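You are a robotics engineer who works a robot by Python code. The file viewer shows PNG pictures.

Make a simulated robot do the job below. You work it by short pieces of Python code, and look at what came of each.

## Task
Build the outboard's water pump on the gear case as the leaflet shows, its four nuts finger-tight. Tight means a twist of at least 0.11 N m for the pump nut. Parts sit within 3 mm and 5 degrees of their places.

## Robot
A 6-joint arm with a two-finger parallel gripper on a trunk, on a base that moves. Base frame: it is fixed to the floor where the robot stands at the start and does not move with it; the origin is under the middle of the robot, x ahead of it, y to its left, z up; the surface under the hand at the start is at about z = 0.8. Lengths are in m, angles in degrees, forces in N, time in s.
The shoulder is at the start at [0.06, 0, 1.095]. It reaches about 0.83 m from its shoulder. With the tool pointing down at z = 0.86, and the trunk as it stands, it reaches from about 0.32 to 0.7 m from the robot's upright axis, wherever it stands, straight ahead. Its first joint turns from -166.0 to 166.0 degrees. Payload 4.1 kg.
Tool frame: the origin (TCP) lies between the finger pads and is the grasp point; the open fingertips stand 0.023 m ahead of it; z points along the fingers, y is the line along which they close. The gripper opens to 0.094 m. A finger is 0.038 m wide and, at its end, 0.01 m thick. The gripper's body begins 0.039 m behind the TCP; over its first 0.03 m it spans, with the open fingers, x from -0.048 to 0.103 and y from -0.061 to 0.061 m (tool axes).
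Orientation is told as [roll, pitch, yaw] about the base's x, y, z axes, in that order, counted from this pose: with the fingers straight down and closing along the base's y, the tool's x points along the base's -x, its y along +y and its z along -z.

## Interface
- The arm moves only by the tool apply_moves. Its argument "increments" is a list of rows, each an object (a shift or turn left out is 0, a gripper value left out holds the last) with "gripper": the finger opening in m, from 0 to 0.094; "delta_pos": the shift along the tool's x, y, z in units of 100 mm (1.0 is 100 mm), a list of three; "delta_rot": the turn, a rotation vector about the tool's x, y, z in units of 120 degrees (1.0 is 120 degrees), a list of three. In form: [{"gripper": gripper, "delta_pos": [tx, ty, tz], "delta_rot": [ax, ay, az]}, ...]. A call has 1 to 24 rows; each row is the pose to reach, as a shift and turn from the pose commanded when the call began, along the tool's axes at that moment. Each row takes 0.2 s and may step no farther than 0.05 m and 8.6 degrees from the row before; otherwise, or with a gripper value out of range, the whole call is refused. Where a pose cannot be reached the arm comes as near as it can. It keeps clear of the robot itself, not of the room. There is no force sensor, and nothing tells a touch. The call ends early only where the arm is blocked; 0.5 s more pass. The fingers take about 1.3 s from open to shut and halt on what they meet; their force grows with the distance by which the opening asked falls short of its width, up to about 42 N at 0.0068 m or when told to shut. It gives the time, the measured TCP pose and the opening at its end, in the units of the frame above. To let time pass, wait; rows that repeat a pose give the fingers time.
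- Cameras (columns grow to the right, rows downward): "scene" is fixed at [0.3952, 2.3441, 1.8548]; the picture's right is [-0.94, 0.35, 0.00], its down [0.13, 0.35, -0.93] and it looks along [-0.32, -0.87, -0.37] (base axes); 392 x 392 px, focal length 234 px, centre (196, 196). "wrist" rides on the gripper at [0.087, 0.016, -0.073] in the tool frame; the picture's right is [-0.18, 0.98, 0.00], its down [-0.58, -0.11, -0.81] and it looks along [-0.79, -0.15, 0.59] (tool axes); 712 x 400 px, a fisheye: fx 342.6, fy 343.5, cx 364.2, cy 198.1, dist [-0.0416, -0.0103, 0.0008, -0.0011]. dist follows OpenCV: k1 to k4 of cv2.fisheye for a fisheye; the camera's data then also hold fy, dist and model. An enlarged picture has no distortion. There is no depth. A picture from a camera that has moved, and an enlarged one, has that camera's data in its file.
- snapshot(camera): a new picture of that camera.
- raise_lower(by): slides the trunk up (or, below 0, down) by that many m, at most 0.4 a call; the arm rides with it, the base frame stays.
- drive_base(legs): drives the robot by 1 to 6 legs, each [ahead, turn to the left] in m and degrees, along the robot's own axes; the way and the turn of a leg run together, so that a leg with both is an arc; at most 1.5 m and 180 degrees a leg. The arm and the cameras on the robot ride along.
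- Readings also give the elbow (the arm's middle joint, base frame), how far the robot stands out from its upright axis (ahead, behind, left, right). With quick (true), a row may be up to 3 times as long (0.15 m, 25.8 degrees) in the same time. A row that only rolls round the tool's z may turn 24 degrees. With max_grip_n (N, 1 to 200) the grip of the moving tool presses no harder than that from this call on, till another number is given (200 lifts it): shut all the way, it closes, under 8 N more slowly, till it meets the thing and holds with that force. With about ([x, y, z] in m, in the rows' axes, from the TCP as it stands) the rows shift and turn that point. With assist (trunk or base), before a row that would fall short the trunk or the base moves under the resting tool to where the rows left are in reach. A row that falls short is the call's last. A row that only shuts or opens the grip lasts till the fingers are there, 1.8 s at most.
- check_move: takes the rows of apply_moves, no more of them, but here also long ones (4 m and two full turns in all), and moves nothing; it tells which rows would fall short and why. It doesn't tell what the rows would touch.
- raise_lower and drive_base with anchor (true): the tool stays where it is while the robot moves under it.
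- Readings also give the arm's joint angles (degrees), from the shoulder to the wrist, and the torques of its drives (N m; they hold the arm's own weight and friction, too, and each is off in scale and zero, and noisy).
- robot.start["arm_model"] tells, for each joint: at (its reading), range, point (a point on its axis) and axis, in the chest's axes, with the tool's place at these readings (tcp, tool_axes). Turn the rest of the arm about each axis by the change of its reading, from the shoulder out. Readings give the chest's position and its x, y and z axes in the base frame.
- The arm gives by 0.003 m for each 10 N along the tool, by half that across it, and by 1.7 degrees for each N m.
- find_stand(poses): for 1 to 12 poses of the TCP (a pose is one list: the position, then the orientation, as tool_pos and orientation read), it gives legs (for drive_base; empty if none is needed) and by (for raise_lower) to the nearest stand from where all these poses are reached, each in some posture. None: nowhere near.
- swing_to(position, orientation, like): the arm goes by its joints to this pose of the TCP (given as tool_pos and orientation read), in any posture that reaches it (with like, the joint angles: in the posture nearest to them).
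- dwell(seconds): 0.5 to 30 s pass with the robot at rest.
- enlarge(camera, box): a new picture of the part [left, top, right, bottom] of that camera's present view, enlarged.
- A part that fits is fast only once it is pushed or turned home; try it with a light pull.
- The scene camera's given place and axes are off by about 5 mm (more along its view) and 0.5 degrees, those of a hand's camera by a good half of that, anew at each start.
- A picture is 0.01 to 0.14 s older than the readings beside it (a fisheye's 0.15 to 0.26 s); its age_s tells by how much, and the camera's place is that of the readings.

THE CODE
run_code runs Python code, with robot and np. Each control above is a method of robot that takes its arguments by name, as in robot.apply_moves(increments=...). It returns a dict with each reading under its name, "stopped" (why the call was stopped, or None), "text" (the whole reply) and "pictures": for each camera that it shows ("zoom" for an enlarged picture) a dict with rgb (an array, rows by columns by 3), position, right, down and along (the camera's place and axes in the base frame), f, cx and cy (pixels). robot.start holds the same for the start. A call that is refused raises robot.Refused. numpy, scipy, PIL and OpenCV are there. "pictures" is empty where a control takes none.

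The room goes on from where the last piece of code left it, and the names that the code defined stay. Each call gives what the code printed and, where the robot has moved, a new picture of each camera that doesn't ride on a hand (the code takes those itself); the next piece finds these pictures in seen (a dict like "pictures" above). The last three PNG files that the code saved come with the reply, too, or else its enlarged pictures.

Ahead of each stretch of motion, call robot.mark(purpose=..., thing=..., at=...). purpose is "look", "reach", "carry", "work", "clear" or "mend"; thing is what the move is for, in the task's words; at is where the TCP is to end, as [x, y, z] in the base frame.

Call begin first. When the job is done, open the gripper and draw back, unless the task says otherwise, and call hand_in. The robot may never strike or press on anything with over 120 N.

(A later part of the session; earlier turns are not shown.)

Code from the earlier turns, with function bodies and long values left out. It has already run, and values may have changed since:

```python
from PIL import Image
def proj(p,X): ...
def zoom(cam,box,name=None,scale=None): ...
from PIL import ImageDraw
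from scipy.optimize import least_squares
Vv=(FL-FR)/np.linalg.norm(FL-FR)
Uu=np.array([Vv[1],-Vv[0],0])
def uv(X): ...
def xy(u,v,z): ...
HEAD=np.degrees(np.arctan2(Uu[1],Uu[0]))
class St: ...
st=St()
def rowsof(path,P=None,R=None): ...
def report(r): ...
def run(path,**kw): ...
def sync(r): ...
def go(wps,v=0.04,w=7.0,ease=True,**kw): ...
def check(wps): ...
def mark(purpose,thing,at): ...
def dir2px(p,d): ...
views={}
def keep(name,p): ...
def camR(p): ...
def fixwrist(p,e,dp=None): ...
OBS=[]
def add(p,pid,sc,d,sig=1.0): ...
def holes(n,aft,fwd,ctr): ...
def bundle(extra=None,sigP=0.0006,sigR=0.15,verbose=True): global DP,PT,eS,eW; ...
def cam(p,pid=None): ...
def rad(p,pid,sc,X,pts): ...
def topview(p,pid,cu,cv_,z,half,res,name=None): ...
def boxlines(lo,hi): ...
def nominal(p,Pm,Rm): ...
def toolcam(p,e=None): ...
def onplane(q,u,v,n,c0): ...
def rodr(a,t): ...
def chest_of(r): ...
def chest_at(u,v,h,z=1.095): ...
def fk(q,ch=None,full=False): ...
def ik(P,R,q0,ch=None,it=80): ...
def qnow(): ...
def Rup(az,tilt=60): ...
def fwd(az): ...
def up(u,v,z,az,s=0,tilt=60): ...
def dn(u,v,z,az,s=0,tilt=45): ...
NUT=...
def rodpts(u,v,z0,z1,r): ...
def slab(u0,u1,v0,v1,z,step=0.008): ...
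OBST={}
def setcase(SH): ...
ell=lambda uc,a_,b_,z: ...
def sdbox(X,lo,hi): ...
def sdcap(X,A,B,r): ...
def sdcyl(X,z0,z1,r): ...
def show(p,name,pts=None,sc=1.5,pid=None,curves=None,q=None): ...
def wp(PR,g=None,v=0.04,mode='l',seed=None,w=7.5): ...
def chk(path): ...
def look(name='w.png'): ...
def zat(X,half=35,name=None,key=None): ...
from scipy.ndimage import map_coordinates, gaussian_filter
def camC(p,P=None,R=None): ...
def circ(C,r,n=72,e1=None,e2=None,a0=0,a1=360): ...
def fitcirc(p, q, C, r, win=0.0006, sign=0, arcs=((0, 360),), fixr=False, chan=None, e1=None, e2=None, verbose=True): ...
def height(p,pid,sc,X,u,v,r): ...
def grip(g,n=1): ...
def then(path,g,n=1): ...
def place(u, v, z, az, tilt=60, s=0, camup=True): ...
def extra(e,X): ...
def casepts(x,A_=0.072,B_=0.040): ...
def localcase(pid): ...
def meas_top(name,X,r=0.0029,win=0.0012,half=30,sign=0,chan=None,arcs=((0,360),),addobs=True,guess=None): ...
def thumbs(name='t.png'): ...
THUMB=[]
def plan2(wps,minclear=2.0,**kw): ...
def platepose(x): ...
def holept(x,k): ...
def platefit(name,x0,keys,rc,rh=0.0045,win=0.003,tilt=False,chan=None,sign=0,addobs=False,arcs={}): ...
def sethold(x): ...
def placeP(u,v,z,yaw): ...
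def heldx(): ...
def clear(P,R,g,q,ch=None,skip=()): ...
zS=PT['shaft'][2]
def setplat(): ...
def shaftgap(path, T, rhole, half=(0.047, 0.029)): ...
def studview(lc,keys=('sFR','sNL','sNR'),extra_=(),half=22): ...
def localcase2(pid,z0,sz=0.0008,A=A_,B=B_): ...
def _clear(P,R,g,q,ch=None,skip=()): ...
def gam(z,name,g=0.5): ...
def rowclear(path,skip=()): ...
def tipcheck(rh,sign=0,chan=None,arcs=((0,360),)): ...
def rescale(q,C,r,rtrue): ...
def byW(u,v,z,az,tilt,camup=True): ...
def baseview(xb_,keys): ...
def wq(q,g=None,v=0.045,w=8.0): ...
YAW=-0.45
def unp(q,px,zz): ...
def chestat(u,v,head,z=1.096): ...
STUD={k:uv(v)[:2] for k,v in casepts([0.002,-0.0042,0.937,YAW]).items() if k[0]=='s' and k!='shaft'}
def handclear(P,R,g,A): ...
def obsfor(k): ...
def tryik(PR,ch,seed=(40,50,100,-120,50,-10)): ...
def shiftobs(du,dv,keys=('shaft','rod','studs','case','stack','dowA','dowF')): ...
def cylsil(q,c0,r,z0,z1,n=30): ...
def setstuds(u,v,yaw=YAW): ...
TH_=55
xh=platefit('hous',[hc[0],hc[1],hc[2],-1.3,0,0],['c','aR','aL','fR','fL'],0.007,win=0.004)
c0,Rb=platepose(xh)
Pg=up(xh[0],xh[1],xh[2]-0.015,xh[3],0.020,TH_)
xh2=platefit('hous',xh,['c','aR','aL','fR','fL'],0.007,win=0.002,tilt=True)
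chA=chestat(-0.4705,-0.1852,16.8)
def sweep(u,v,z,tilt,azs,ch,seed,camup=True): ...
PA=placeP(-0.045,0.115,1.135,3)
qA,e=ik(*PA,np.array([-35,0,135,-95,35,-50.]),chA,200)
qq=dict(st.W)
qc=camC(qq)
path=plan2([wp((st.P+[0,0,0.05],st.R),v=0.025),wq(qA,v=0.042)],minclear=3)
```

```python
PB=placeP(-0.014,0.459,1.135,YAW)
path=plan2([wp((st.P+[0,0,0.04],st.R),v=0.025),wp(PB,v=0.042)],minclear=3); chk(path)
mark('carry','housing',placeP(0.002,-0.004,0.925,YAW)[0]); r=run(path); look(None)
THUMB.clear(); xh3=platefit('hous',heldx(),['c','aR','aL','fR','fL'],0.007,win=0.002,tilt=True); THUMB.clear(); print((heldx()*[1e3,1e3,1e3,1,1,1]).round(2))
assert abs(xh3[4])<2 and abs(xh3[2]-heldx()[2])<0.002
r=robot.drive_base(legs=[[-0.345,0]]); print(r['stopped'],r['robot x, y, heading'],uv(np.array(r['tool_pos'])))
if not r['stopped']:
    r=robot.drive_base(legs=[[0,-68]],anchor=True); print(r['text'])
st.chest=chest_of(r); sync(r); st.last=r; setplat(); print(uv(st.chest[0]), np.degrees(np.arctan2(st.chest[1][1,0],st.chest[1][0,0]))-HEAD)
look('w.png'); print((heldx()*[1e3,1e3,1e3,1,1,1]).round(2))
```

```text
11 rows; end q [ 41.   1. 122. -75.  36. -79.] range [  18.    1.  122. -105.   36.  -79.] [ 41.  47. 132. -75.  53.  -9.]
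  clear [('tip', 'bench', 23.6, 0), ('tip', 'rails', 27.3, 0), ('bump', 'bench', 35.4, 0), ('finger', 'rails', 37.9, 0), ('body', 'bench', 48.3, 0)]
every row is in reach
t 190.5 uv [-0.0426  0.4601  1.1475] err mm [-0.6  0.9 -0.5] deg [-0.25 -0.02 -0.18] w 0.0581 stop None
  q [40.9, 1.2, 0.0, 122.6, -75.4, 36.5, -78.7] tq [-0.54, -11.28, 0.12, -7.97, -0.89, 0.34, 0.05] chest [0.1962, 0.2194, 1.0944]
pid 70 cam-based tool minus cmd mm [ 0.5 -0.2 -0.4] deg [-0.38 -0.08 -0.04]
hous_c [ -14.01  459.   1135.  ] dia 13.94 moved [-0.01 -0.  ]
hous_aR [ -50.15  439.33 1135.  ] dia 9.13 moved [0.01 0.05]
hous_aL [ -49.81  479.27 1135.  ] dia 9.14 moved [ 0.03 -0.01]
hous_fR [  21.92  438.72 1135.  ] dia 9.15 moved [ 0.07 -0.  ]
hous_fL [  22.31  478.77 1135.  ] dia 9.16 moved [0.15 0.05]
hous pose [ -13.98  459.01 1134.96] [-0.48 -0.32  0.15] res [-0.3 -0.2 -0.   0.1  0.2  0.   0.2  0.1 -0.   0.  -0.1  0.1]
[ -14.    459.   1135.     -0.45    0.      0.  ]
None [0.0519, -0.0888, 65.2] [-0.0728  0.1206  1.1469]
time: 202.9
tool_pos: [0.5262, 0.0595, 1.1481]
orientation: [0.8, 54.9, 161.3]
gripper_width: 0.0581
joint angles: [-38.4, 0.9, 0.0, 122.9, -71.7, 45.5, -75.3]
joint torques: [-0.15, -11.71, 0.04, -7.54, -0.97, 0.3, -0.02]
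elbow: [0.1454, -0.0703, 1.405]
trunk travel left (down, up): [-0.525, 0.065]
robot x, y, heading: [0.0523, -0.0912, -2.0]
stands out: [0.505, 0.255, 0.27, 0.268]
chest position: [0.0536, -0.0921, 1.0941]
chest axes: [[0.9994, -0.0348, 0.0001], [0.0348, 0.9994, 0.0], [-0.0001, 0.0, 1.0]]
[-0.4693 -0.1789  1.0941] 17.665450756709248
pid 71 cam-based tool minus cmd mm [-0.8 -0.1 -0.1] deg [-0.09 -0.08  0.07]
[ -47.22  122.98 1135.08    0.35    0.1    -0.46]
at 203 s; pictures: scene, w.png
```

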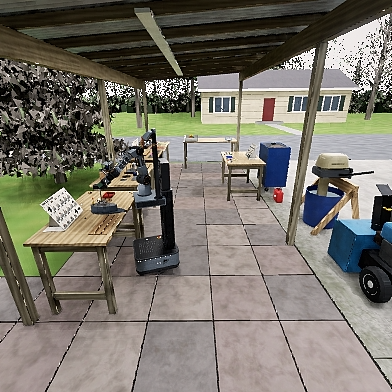

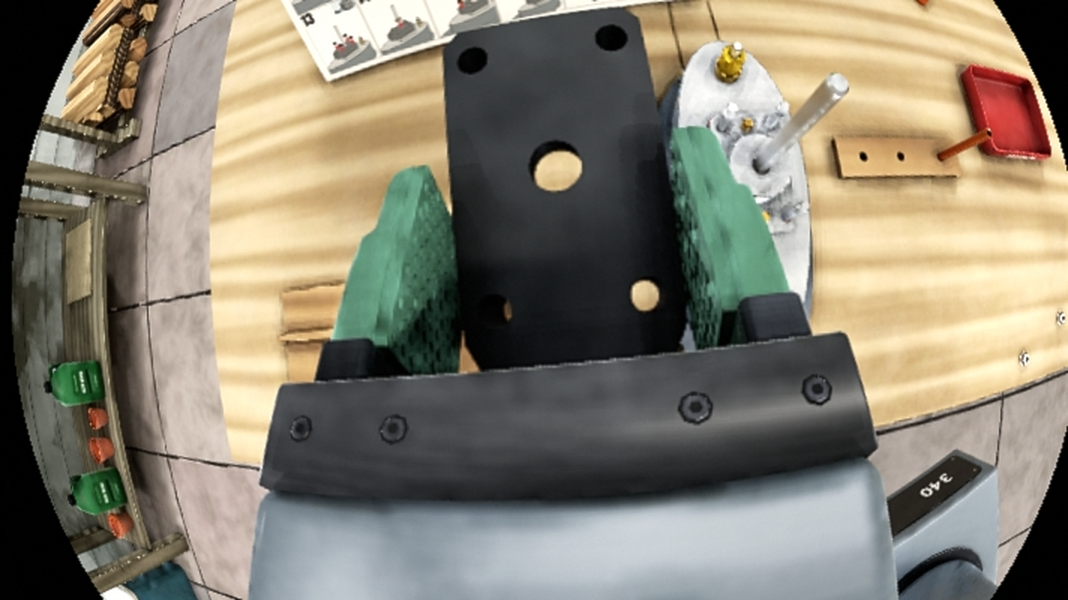

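```python
THUMB.clear(); xh4=platefit('hous',heldx(),['c','aR','aL','fR','fL'],0.007,win=0.001,tilt=True); THUMB.clear(); sethold(xh4)
lc=casepts([0.0015,-0.004,0.937,YAW]); n0=len(OBS)
for kk,rr_ in (('shaft',0.00446),('sFR',0.00293),('sFL',0.00293),('sNR',0.00293),('rod',0.003)): meas_top(kk,lc[kk],r=rr_,win=0.003,half=14 if kk!='shaft' else 22)
thumbs()
xl=localcase2(st.pid,0.937)
```

```text
hous_c [ -47.2   123.   1135.08] dia 13.91 moved [0.02 0.02]
hous_aR [ -83.09  102.8  1135.3 ] dia 9.13 moved [0.01 0.04]
hous_aL [ -83.31  142.75 1134.98] dia 9.13 moved [ 0.03 -0.01]
hous_fR [ -11.03  103.19 1135.18] dia 9.14 moved [ 0.07 -0.  ]
hous_fL [ -11.2   143.25 1134.86] dia 9.14 moved [0.14 0.05]
hous pose [ -47.2   122.99 1135.06] [ 0.33 -0.17 -0.31] res [ 0.1  0.1  0.  -0.  -0.1 -0.  -0.  -0.  -0.   0.  -0.1  0.1]
shaft [   3.69   -4.38 1062.08] dia 9.01 moved [ 2.19 -0.38]
sFR [ 39.56 -24.1  937.  ] dia 5.95 moved [2.22 0.18]
sFL [ 39.65  16.23 937.  ] dia 5.95 moved [1.99 0.51]
sNR [-32.99 -23.87 937.  ] dia 5.95 moved [ 1.66 -0.16]
rod [ 95.95  -4.04 922.56] dia 6.02 moved [2.73 0.68]
local case [  2.73  -3.02 939.35] -0.18 res [-0.5 -0.8 -0.   0.   0.3 -0.3 -0.1 -0.2  0.7  2.   1.4  2.9]
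at 203 s; pictures: t.png
```

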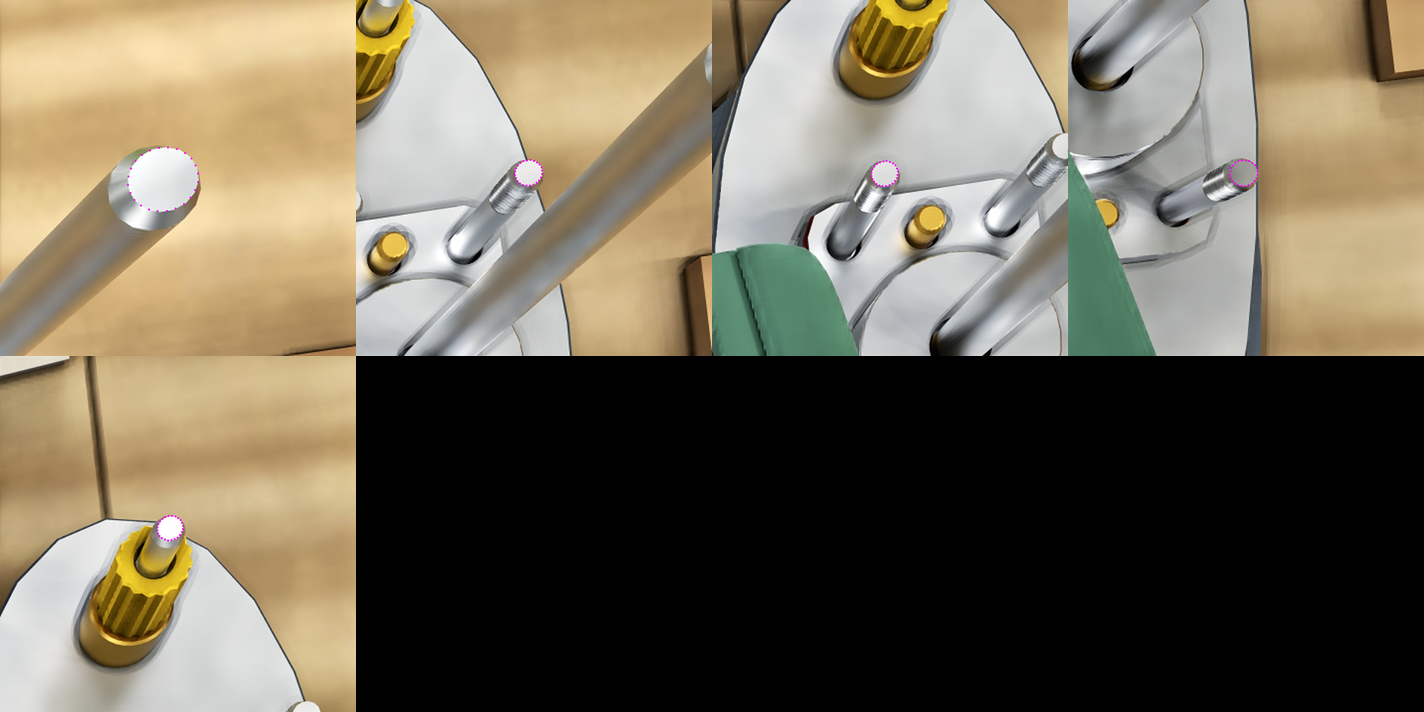

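```python
H=st.P+st.R@st.hold; Rh=st.R@st.holdR
z=zat(H,30,key='tmp2'); q=camC(z)
ims=[]
show(z,'z1.png',q=q,curves=[circ(H,0.00696,48)]+[circ(H-[0,0,d],0.00696,30,a0=-60,a1=110) for d in(0.005,0.010,0.015)])
Ha=holept(heldx(),'aR'); z=zat(Ha,22,key='tmp2'); q=camC(z)
show(z,'z2.png',q=q,curves=[circ(Ha,0.00457,48)]+[circ(Ha-Rh[:,2]*d,0.00457,24) for d in(0.031,)])
```

```text
at 203 s; pictures: z1.png, z2.png
```

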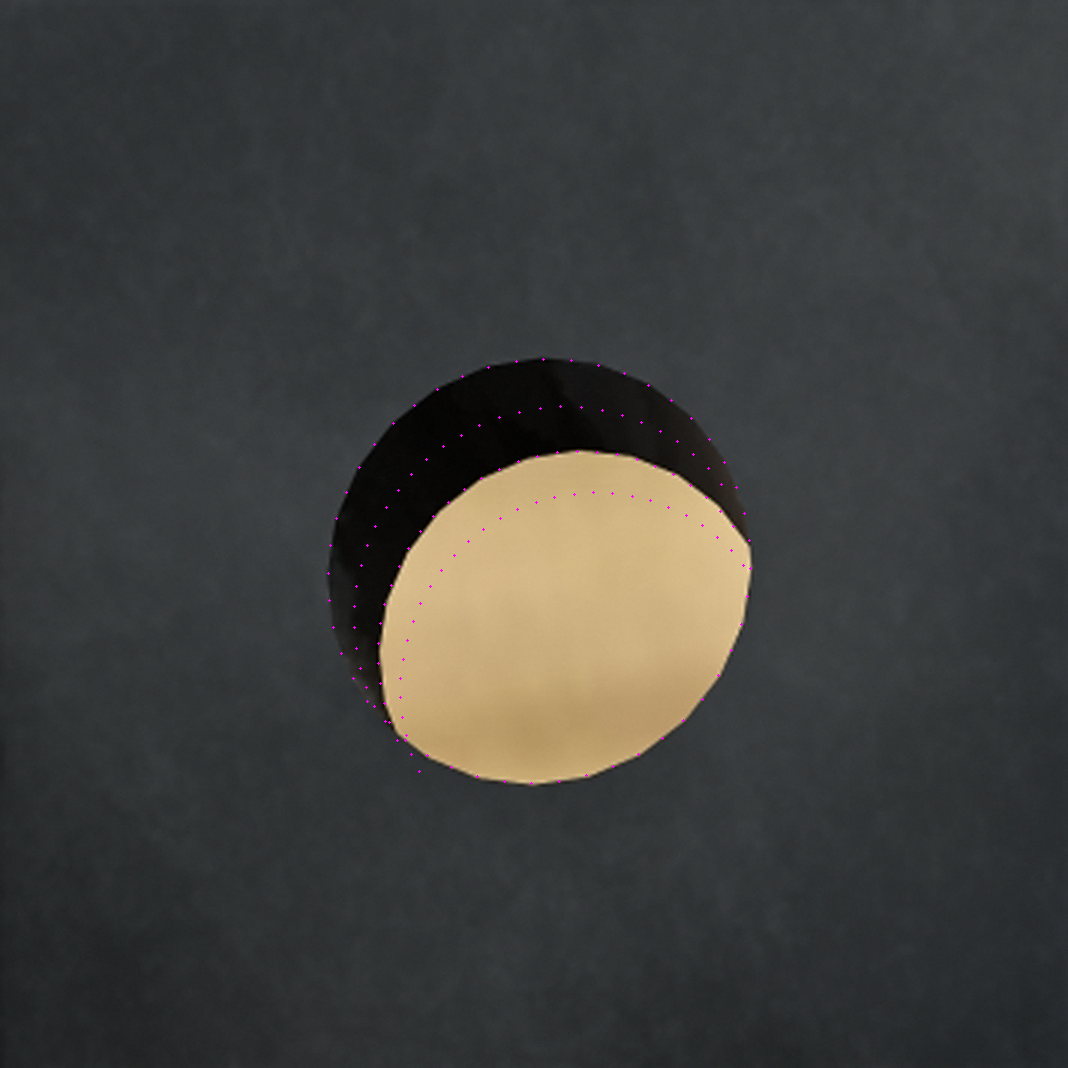

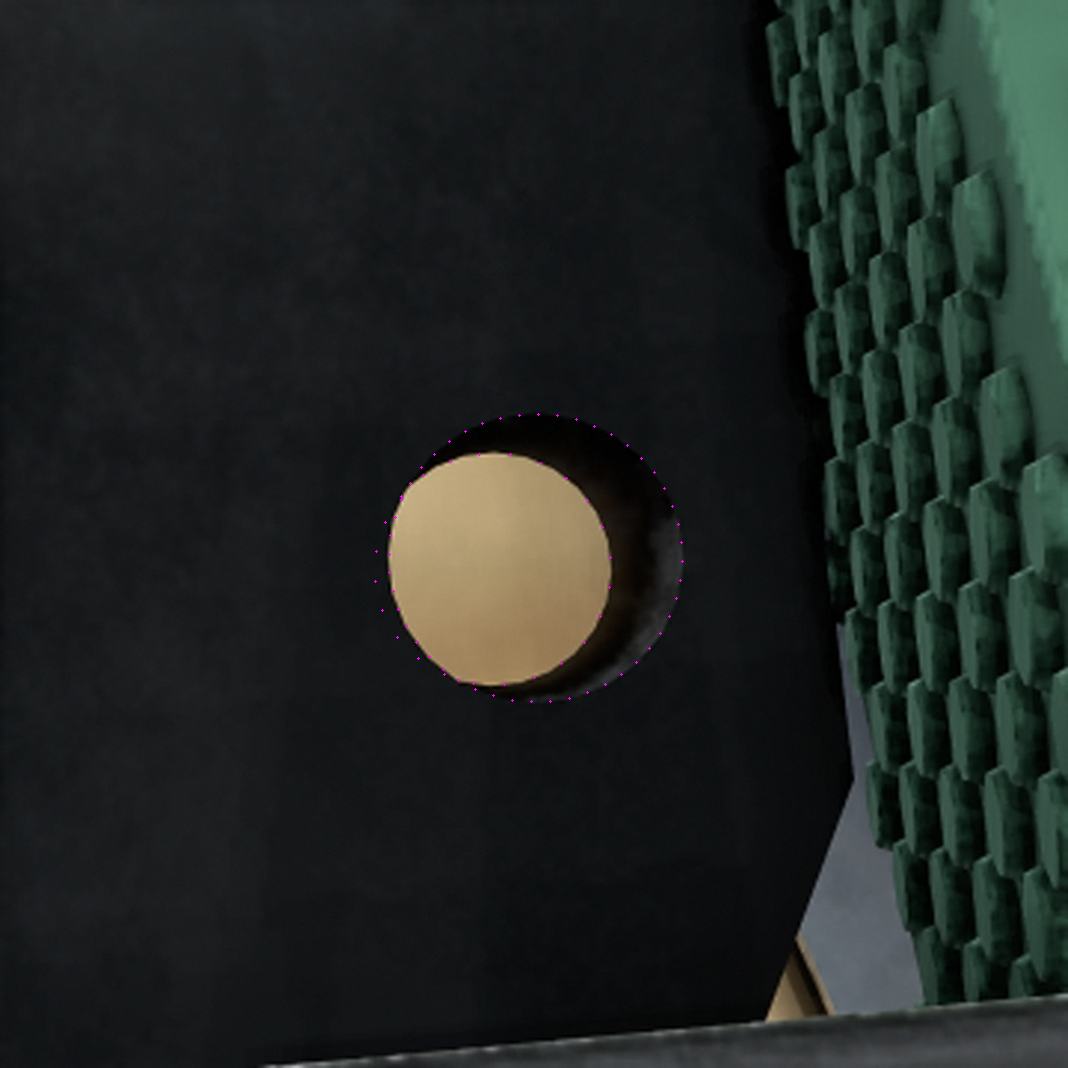

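```python
shiftobs(0.0025,0.0002); setstuds(0.0027,-0.0033); us,vs=0.0027,-0.0033
st.boxskip=('shaft',); YH=-0.3
Pe=placeP(us,vs,zS+0.017,YH)
path=plan2([wp(placeP(us,vs,zS+0.052,YH),v=0.035),wp(Pe,v=0.016)],minclear=3); print(shaftgap(path,0.031,0.023,(0.08,0.029))); chk(path)
r=run(path); look('w.png')
H=st.P+st.R@st.hold
z=zat(H-[0,0,0.008],30,key='hous_top'); q=camC(z)
show(z,'z1.png',q=q,curves=[circ(H,0.00696,48),circ(H-[0,0,0.01],0.00696,30,a0=-60,a1=110),circ(xy(us,vs,zS),0.00446,60)])
```

```text
8 rows; end q [-16.  -2. 137. -99.  27. -59.] range [-37.  -6. 124. -99.  27. -76.] [-16.   0. 137. -72.  44. -59.]
  clear [('tip', 'shaft', 25.5, 7), ('finger', 'shaft', 42.2, 7), ('block', 'shaft', 66.7, 7), ('body', 'shaft', 75.4, 7), ('bump', 'shaft', 76.5, 7)]
12.8
every row is in reach
t 205.0 uv [-0.0274 -0.0038  1.0925] err mm [-2.2 -0.5 -0.8] deg [-0.15 -0.02 -0.13] w 0.0581 stop None
  q [-15.8, -2.1, 0.0, 137.3, -99.3, 27.6, -58.6] tq [-0.06, -9.19, 0.14, -7.28, -0.65, 0.65, 0.04] chest [0.0536, -0.0921, 1.0941]
pid 72 cam-based tool minus cmd mm [-2.2  0.2 -1.4] deg [-0.16  0.05  0.03]
at 205 s; pictures: scene, w.png, z1.png
```

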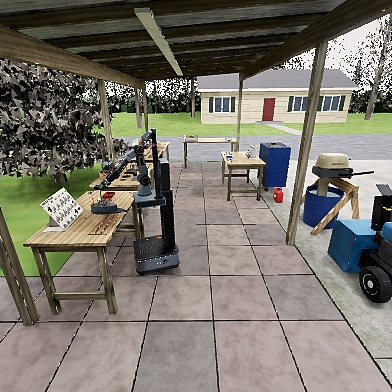

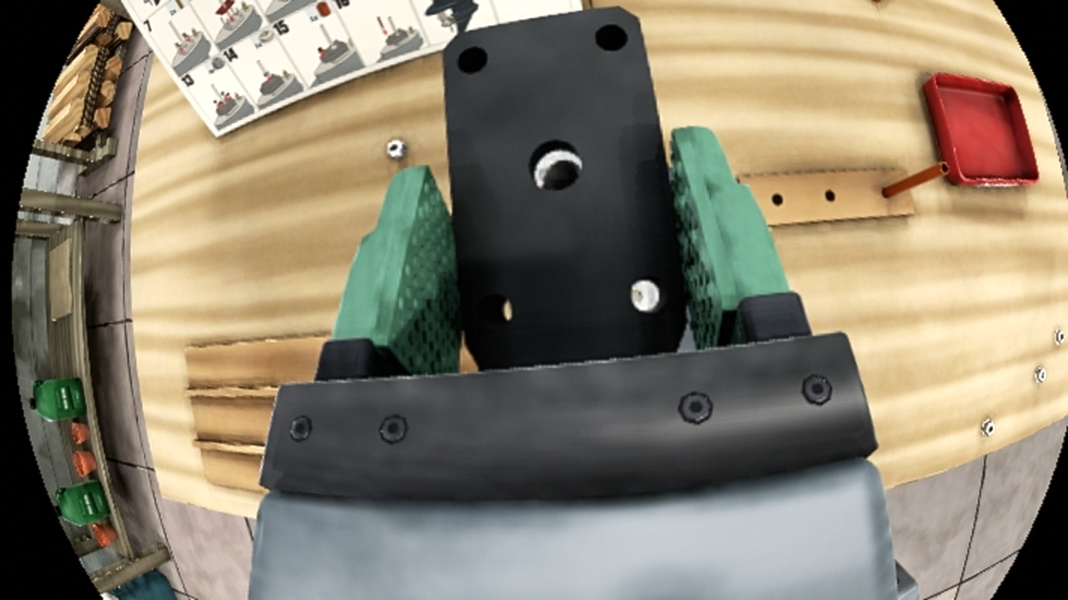

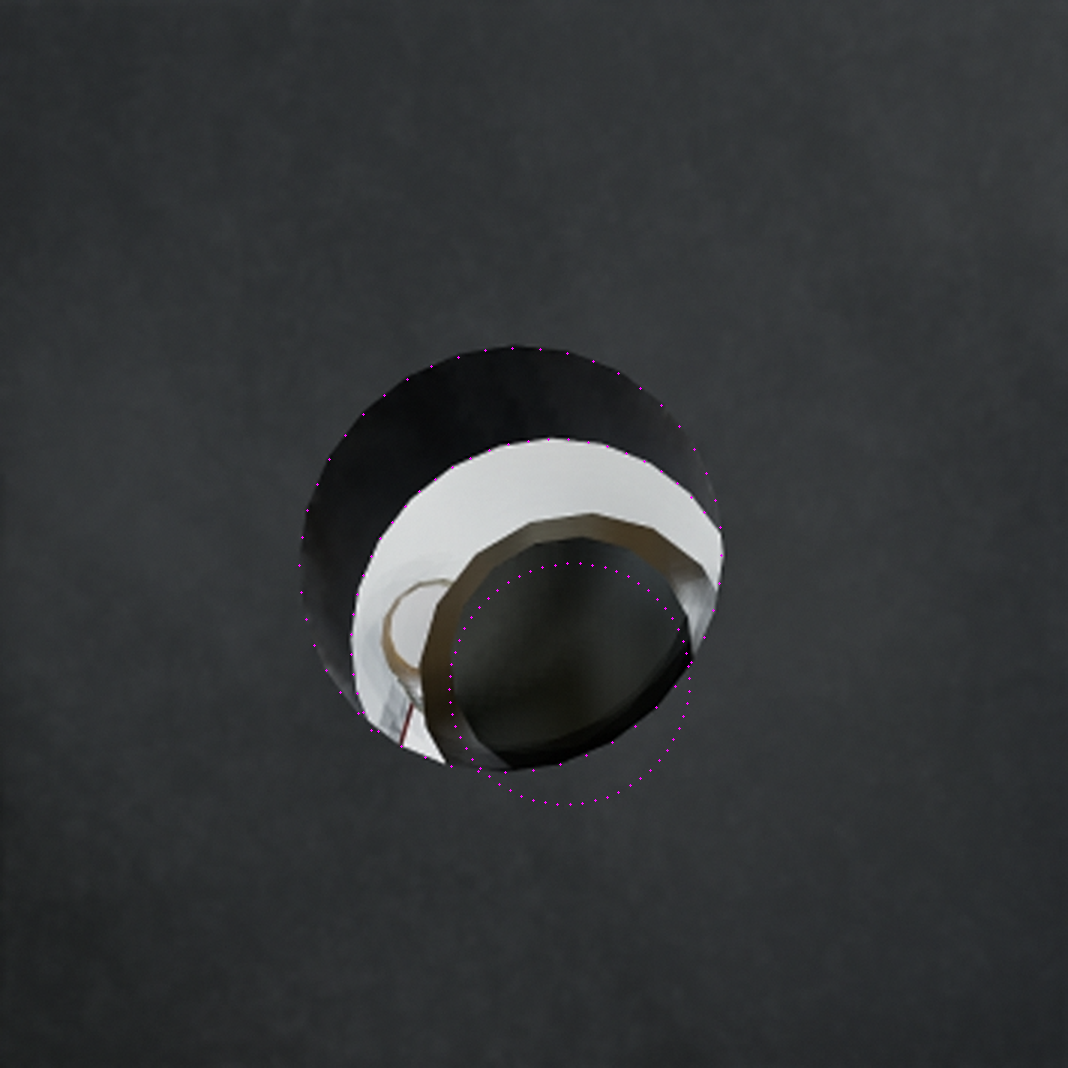

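```python
k=712/1068
def fitpts(q,pts,zz,r,x0):
    X=unp(q,np.array(pts)*k,zz); U=np.array([uv(x) for x in X])
    s=least_squares(lambda x:(np.hypot(U[:,0]-x[0],U[:,1]-x[1])-r)*1e3,x0); return (s.x*1000).round(2),abs(s.fun).max().round(2)
for zz in (zS-0.001,zS,zS+0.001): print(zz,fitpts(q,[[454,660],[457,630],[468,600],[494,567],[535,543],[580,537],[625,547],[660,571],[684,610],[456,690]],zz,0.00446,[us,vs]))
print('sFL',fitpts(q,[[391,625],[398,603],[415,588],[440,582],[397,650],[412,668]],0.938,0.00293,[us+0.036,vs+0.02]))
lc=casepts([us,vs,0.938,YH]); THUMB.clear(); z2=zat(holept(heldx(),'aR'),22,key='tmp2'); q2=camC(z2); show(z2,'z1.png',q=q2,curves=[circ(lc['sNR'],0.00293,36)])
print({kk:(uv(v)*1000).round(2) for kk,v in lc.items()})
```

```text
1.0621653679549141 (array([ 4.  , -3.43]), np.float64(0.04))
1.063165367954914 (array([ 3.7 , -3.52]), np.float64(0.06))
1.064165367954914 (array([ 3.39, -3.62]), np.float64(0.07))
sFL (array([39.93, 16.59]), np.float64(0.23))
{'sNR': array([-33.4 , -23.11, 938.  ]), 'sNL': array([-33.19,  16.89, 938.  ]), 'sFR': array([ 38.59, -23.49, 938.  ]), 'sFL': array([ 38.8 ,  16.51, 938.  ]), 'rod': array([ 94.43,  -3.78, 923.56]), 'shaft': array([   2.7 ,   -3.3 , 1063.08])}
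at 205 s; pictures: z1.png
```

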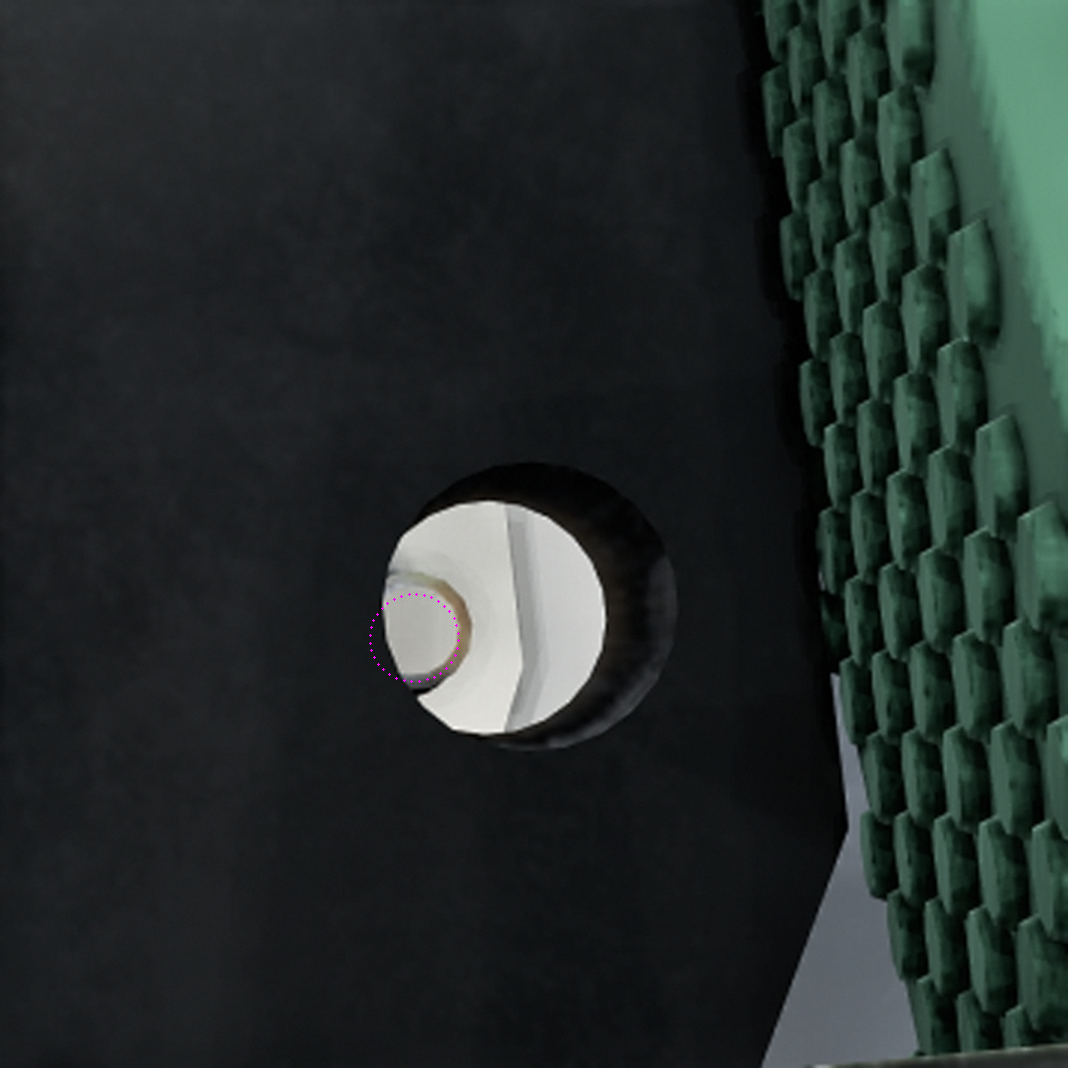

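```python
us,vs=0.0033,-0.0035; setstuds(us,vs); shiftobs(0.0006,-0.0002,('shaft',))
st.boxskip=('shaft','studs','dowA','dowF','stack','case','cupin')
path=plan2([wp(placeP(us,vs,zS+0.014,YH),v=0.003),wp(placeP(us,vs,zS+0.002,YH),v=0.006),wp(placeP(0.003,-0.0038,0.985,YH),v=0.026),wp(placeP(0.003,-0.0038,0.975,YH),v=0.012)],minclear=1.5)
r=run(path); look('w.png')
def housview(lc):
    hx=heldx(); Rh=st.R@st.holdR; ims=[]
    for k_,s_ in (('aR','sNR'),('c',None),('aL','sNL')):
        Ha=holept(hx,k_); z=zat(Ha,20 if s_ else 30,key='hv_'+k_); q=camC(z); im=Image.fromarray((np.clip(z['rgb']/255.,0,1)**0.6*255).astype('uint8')); d=ImageDraw.Draw(im)
        cs=[('cyan',circ(Ha,0.00457,36)),('cyan',circ(Ha-Rh[:,2]*0.031,0.00457,24)),('magenta',circ(lc[s_],0.00293,30))] if s_ else [('cyan',circ(Ha,0.00696,48)),('magenta',cylsil(q,lc['shaft'],0.00575,Ha[2]-0.01,Ha[2]+0.02))]
        for col,cv_ in cs:
            for u,v in proj(q,cv_): d.ellipse([u-1.2,v-1.2,u+1.2,v+1.2],fill=col)
        ims.append(np.array(im.resize((600,600),Image.LANCZOS)))
    Image.fromarray(np.hstack(ims)).save('z1.png')
lc=casepts([0.003,-0.0038,0.939,YH]); housview(lc); zoom('scene',[96,194,116,214],'s.png',2)
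```

```text
9 rows; end q [ -15.   16.  140. -131.   37.  -22.] range [ -16.   -2.  137. -131.   27.  -59.] [-15.  16. 140. -99.  37. -22.]
  clear [('tip', 'shaft', 18.6, 7), ('finger', 'shaft', 23.7, 5), ('body', 'shaft', 39.1, 6), ('block', 'shaft', 39.3, 5), ('camera', 'shaft', 42.0, 8)]
t 207.3 uv [-0.0254 -0.0027  0.9864] err mm [-0.4  1.  -1.7] deg [-0.1  -0.04 -0.05] w 0.0581 stop None
  q [-15.6, 16.3, 0.0, 140.4, -131.0, 37.0, -21.8] tq [-0.22, -13.26, 0.06, -4.89, -0.25, 1.16, -0.03] chest [0.0536, -0.0921, 1.0941]
pid 73 cam-based tool minus cmd mm [-0.1  0.4 -1. ] deg [-0.15  0.03  0.08]
at 207 s; pictures: scene, w.png, z1.png, s.png
```

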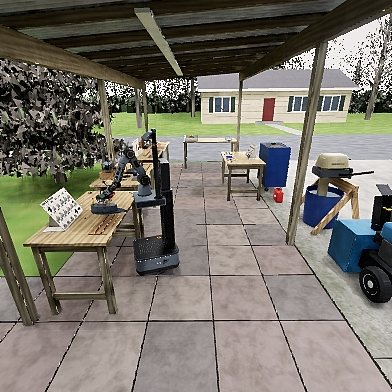

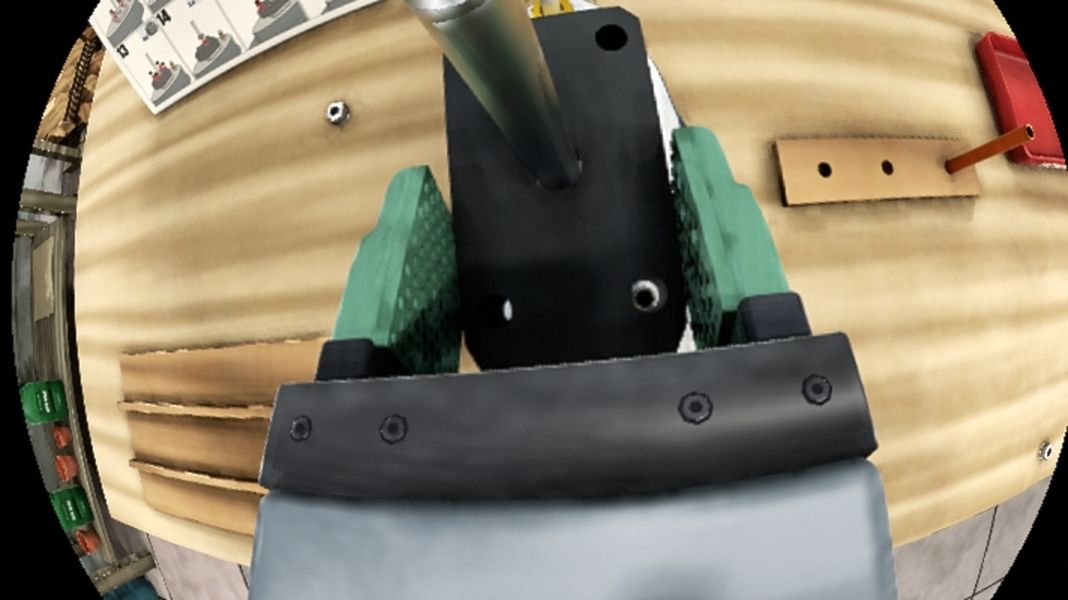

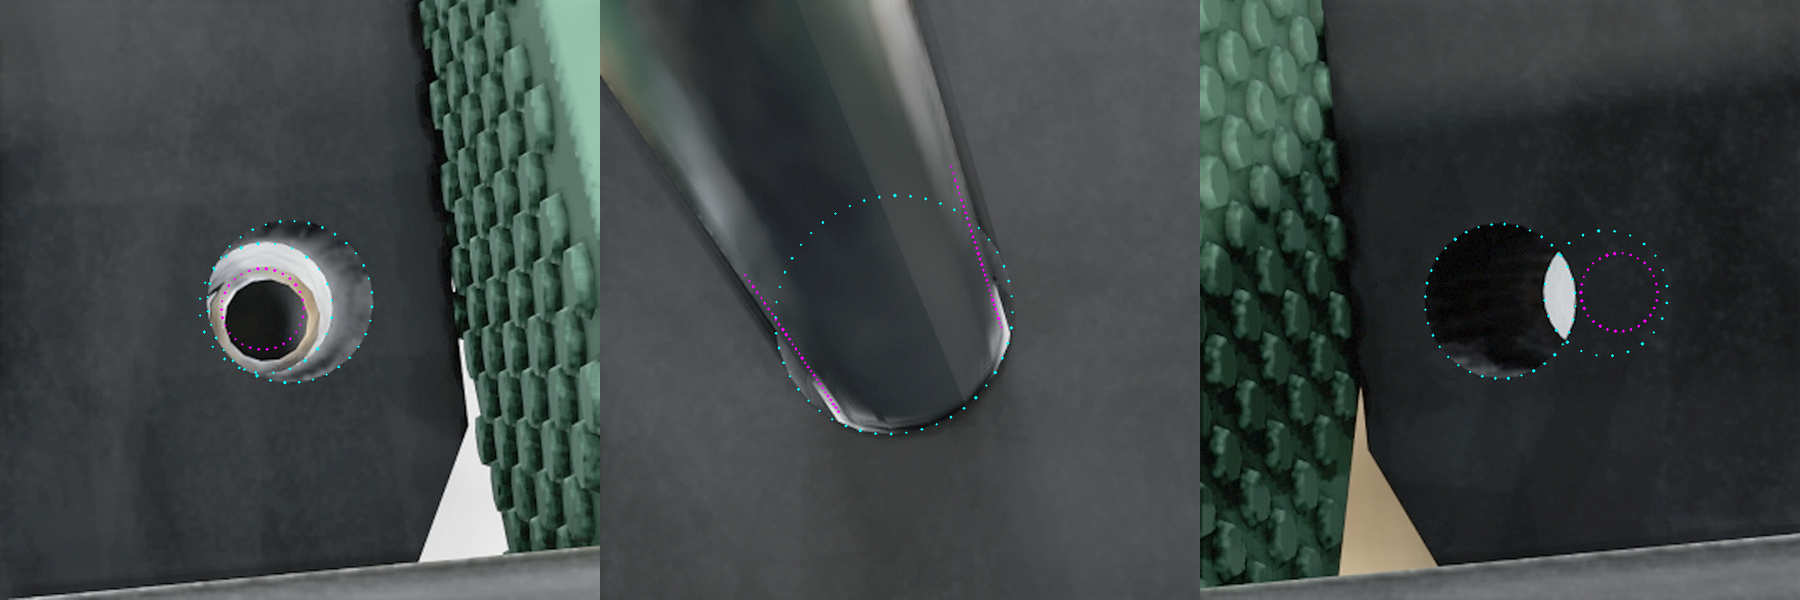

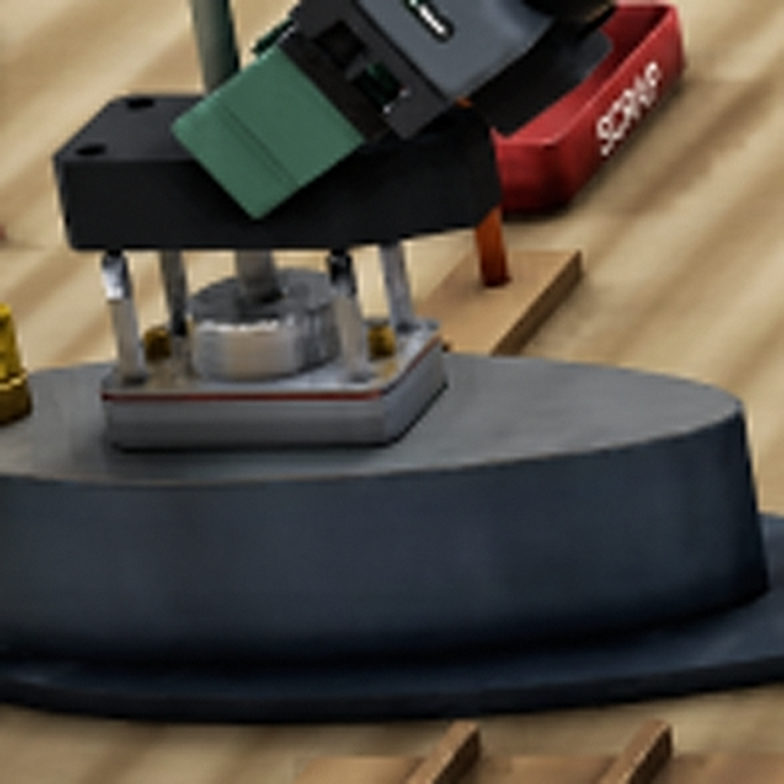

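```python
z=views['hv_aR']; q=camC(z); Cn,rn=fitcirc(z,q,lc['sNR']-0.0008*Uu,0.00293,win=0.0004,sign=1)
z=views['hv_c']; q=camC(z); gam(z,'z1.png',0.6)
def shaftfit(z,q,c0,z0,z1,r=0.00575):
    img=gaussian_filter(z['rgb'].astype(float)**0.6,(1,1,0)); best=[]
    d=(c0-q['position'])*[1,1,0]; d/=np.linalg.norm(d); n=np.cross([0,0,1],d)
    S_=cylsil(q,c0,r,z0,z1,40); out=[]
    for side in (0,1):
        P_=S_[side*40:(side+1)*40]; ts=np.arange(-0.0008,0.00081,0.00002); 
        I=np.array([np.stack([map_coordinates(img[...,c_],(proj(q,P_+t*n)-0.5)[:,::-1].T,order=1,mode='nearest') for c_ in range(3)],-1) for t in ts])
        g=np.linalg.norm(np.gradient(I,axis=0),axis=2).mean(1); out.append(round(ts[g.argmax()]*1000,2))
    print('shaft edges offset along',(np.array([n@Uu,n@Vv])).round(2),out)
H=st.P+st.R@st.hold
shaftfit(z,q,lc['shaft'],H[2]-0.010,H[2]-0.002); shaftfit(z,q,lc['shaft'],H[2]+0.01,H[2]+0.04)
print((uv(lc['sNR'])*1000).round(2), (uv(holept(heldx(),'aR')-(st.R@st.holdR)[:,2]*0.031)*1000).round(2))
```

```text
circle [-33.95 -23.77 939.  ] dia 5.89 n 120 mad mm 0.016
shaft edges offset along [-0.33  0.95] [np.float64(0.36), np.float64(-0.44)]
shaft edges offset along [-0.33  0.95] [np.float64(0.32), np.float64(-0.48)]
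[-33.1  -23.61 939.  ] [-33.1  -23.61 944.  ]
at 207 s; pictures: z1.png
```

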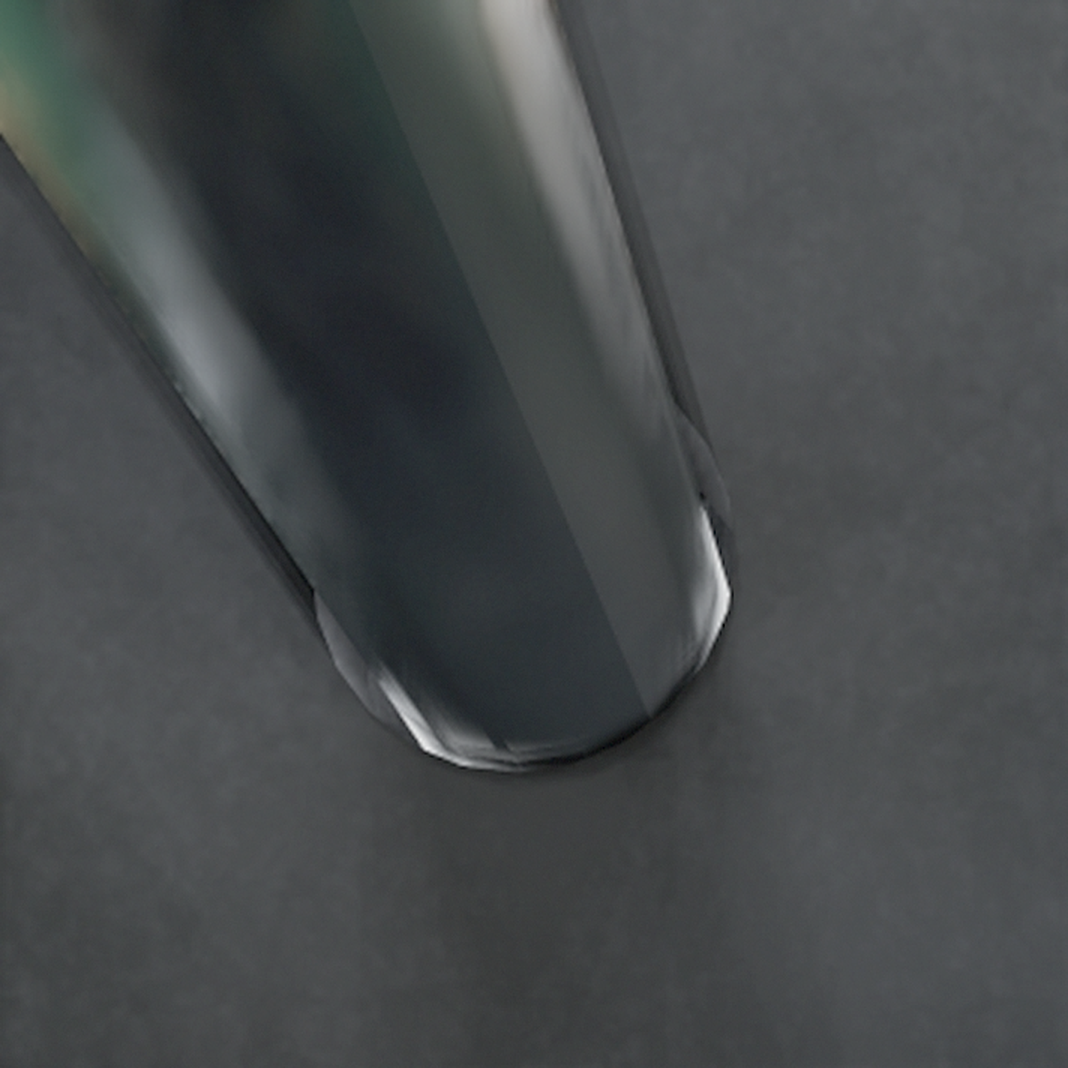

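```python
us,vs,YH=0.00225,-0.0041,-0.53
print(st.last['joint torques'])
path=plan2([wp(placeP(us,vs,0.9735,YH),v=0.002),wp(placeP(us,vs,0.964,YH),v=0.005),wp(placeP(us,vs,0.951,YH),v=0.008)],minclear=1.5)
r=run(path); look('w.png')
lc=casepts([us,vs,0.939,YH]); housview(lc); zoom('scene',[96,194,116,214],'s.png',2)
```

```text
[-0.22, -13.26, 0.06, -4.89, -0.25, 1.16, -0.03]
7 rows; end q [ -16.   21.  140. -135.   40.  -17.] range [ -16.   16.  140. -135.   37.  -22.] [ -15.   21.  140. -131.   40.  -17.]
  clear [('tip', 'studs', 6.5, 6), ('finger', 'studs', 11.0, 6), ('tip', 'shaft', 18.3, 2), ('finger', 'shaft', 23.7, 0), ('camera', 'shaft', 23.7, 6)]
t 209.1 uv [-0.0269 -0.0031  0.9628] err mm [-1.2  0.8 -1.3] deg [-0.1  -0.04  0.18] w 0.0581 stop None
  q [-15.7, 21.0, 0.0, 140.3, -135.2, 40.2, -16.3] tq [0.14, -12.66, 0.11, -4.63, -0.28, 1.31, 0.01] chest [0.0537, -0.0921, 1.0941]
pid 74 cam-based tool minus cmd mm [-1.2 -0.1 -0.4] deg [-0.18  0.09  0.2 ]
at 209 s; pictures: scene, w.png, z1.png, s.png
```

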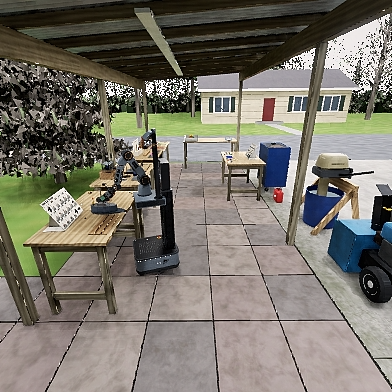

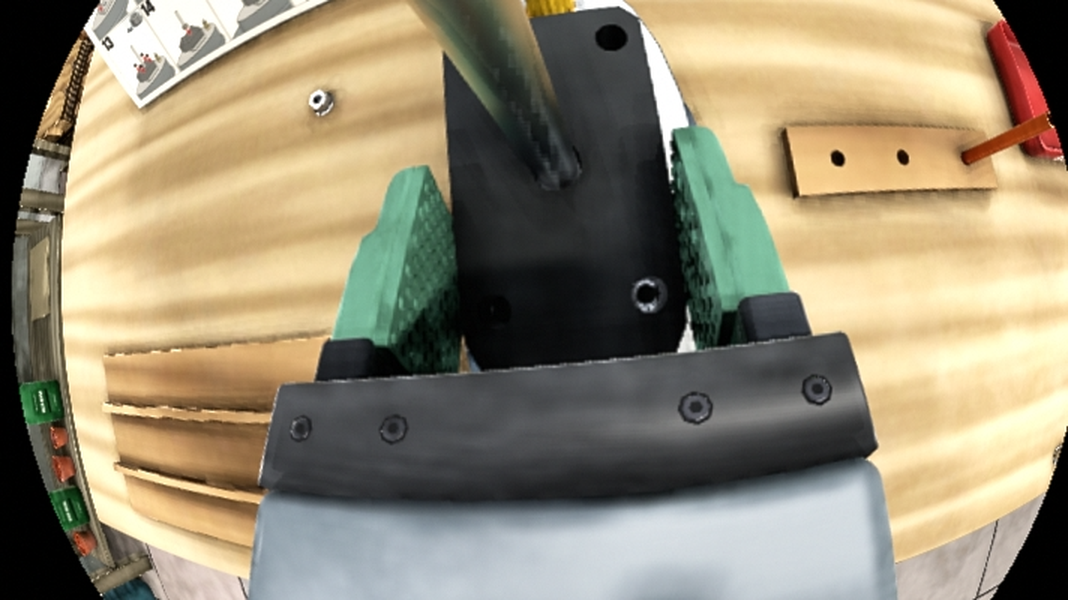

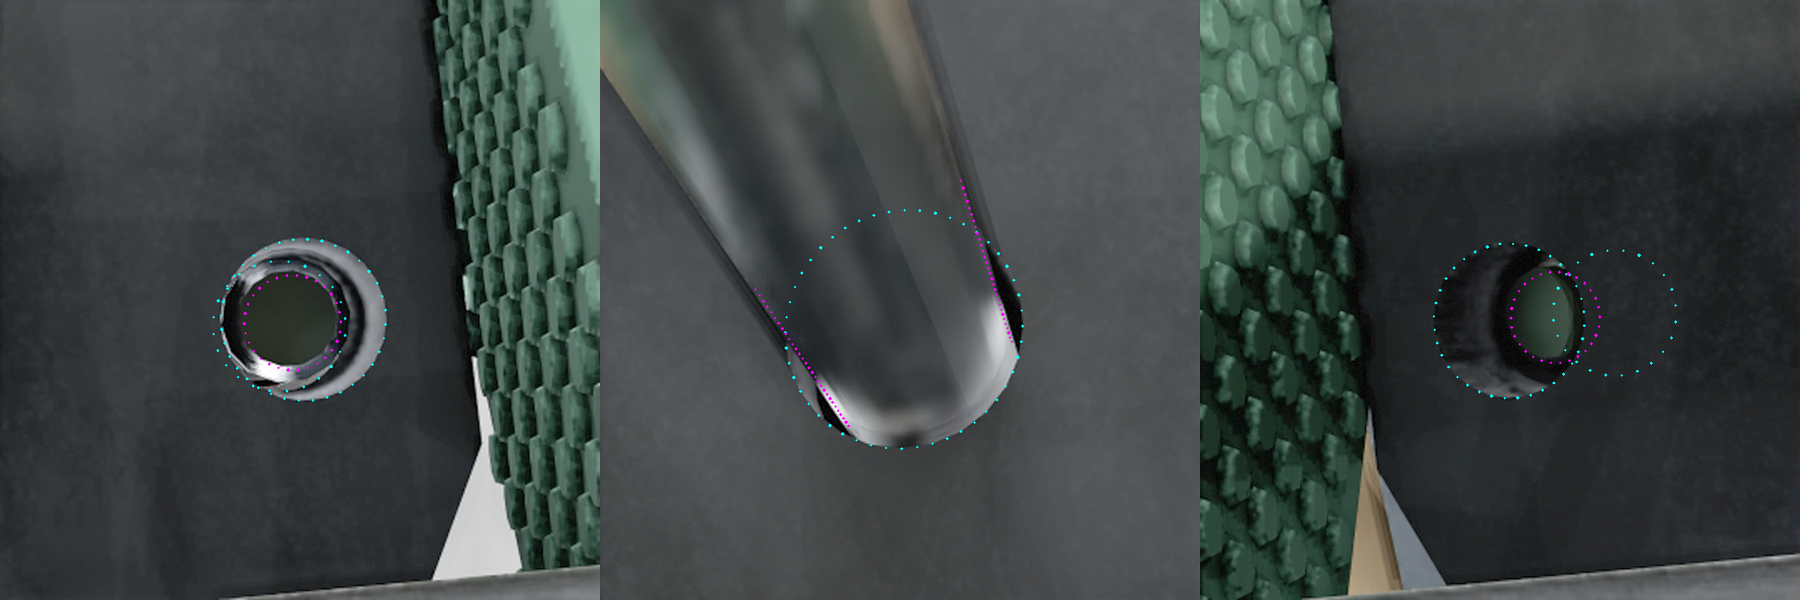

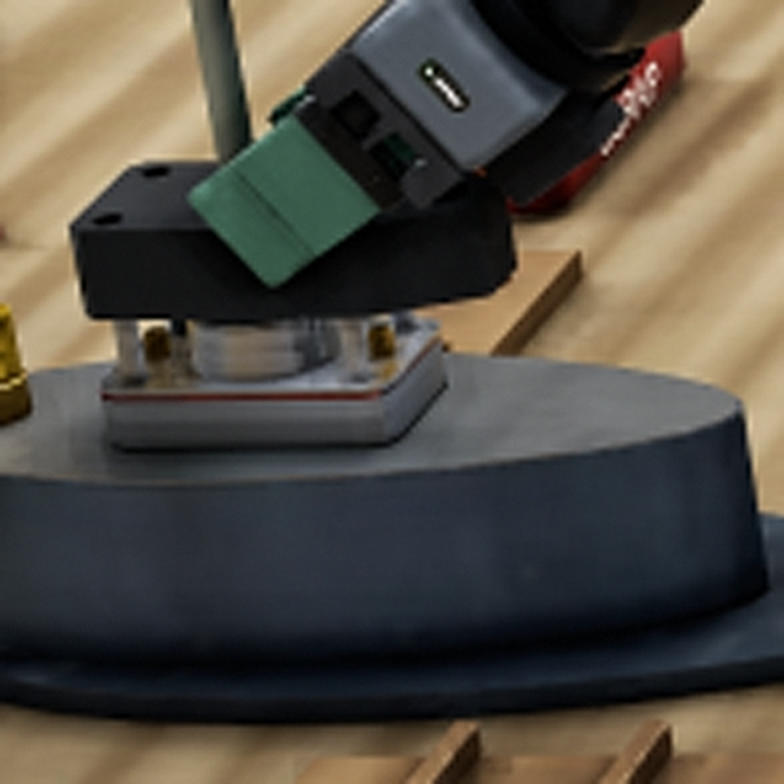

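```python
us,vs=0.0024,-0.004
path=plan2([wp(placeP(us,vs,0.941,YH),v=0.004)],minclear=1.5); r=run(path)
tq=r['joint torques']
if abs(tq[5]-1.25)<0.7 and tq[1]<-10.5:
    path=plan2([wp(placeP(us,vs,0.929,YH),v=0.004)],minclear=1.5); r=run(path)
look('w.png')
lc=casepts([us,vs,0.939,YH]); housview(lc); zoom('scene',[96,194,116,214],'s.png',2)
```

```text
5 rows; end q [ -16.   23.  140. -136.   41.  -15.] range [ -16.   21.  140. -136.   40.  -16.] [ -16.   23.  140. -135.   41.  -15.]
  clear [('tip', 'studs', 0.7, 4), ('finger', 'studs', 2.7, 4), ('camera', 'shaft', 18.6, 4), ('block', 'studs', 28.1, 4), ('part', 'rod', 37.3, 4)]
Traceback (most recent call last):
  File "code151", line 2, in <module>
    path=plan2([wp(placeP(us,vs,0.941,YH),v=0.004)],minclear=1.5); r=run(path)
  File "code28", line 18, in plan2
    assert not bad,bad
           ^^^^^^^
AssertionError: [(('tip', 'studs'), (0.7, 4))]
at 209 s; pictures: none, as the robot has not moved
```

```python
path=plan2([wp(placeP(us,vs,0.941,YH),v=0.004)],minclear=1.5,skip=('studs','cupin')); r=run(path)
tq=r['joint torques']
if abs(tq[5]-1.25)<0.7 and tq[1]<-10.5:
    path=plan2([wp(placeP(us,vs,0.929,YH),v=0.004)],minclear=1.5,skip=('studs','cupin')); r=run(path)
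look('w.png')
lc=casepts([us,vs,0.939,YH]); housview(lc); zoom('scene',[96,194,116,214],'s.png',2)
```

```text
5 rows; end q [ -16.   23.  140. -136.   41.  -15.] range [ -16.   21.  140. -136.   40.  -16.] [ -16.   23.  140. -135.   41.  -15.]
  clear [('tip', 'shaft', 18.3, 0), ('camera', 'shaft', 18.6, 4), ('finger', 'shaft', 23.8, 0), ('part', 'rod', 37.3, 4), ('block', 'shaft', 39.7, 2)]
t 210.5 uv [-0.0264 -0.0022  0.9526] err mm [-0.8  1.6 -1.5] deg [-0.15 -0.02  0.1 ] w 0.0581 stop None
  q [-15.7, 23.3, 0.0, 140.0, -136.7, 41.6, -14.3] tq [0.24, -14.11, 0.07, -4.21, -0.19, 1.24, 0.01] chest [0.0539, -0.0921, 1.0941]
5 rows; end q [ -16.   26.  140. -138.   43.  -12.] range [ -16.   23.  140. -138.   41.  -14.] [ -16.   26.  140. -136.   43.  -12.]
  clear [('camera', 'shaft', 17.1, 2), ('tip', 'shaft', 18.4, 0), ('finger', 'shaft', 23.8, 2), ('part', 'rod', 36.3, 2), ('block', 'shaft', 39.7, 0)]
t 211.6 uv [-0.0268 -0.0031  0.9417] err mm [-1.2  0.7 -0.4] deg [-0.1  -0.04  0.18] w 0.0581 stop None
  q [-15.8, 25.7, 0.0, 139.6, -138.2, 43.2, -12.2] tq [-0.62, -14.06, 0.08, -3.66, -0.22, 1.37, 0.06] chest [0.0538, -0.0921, 1.0941]
pid 75 cam-based tool minus cmd mm [-1.   0.5  0.3] deg [-0.26  0.11  0.24]
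at 212 s; pictures: scene, w.png, z1.png, s.png
```

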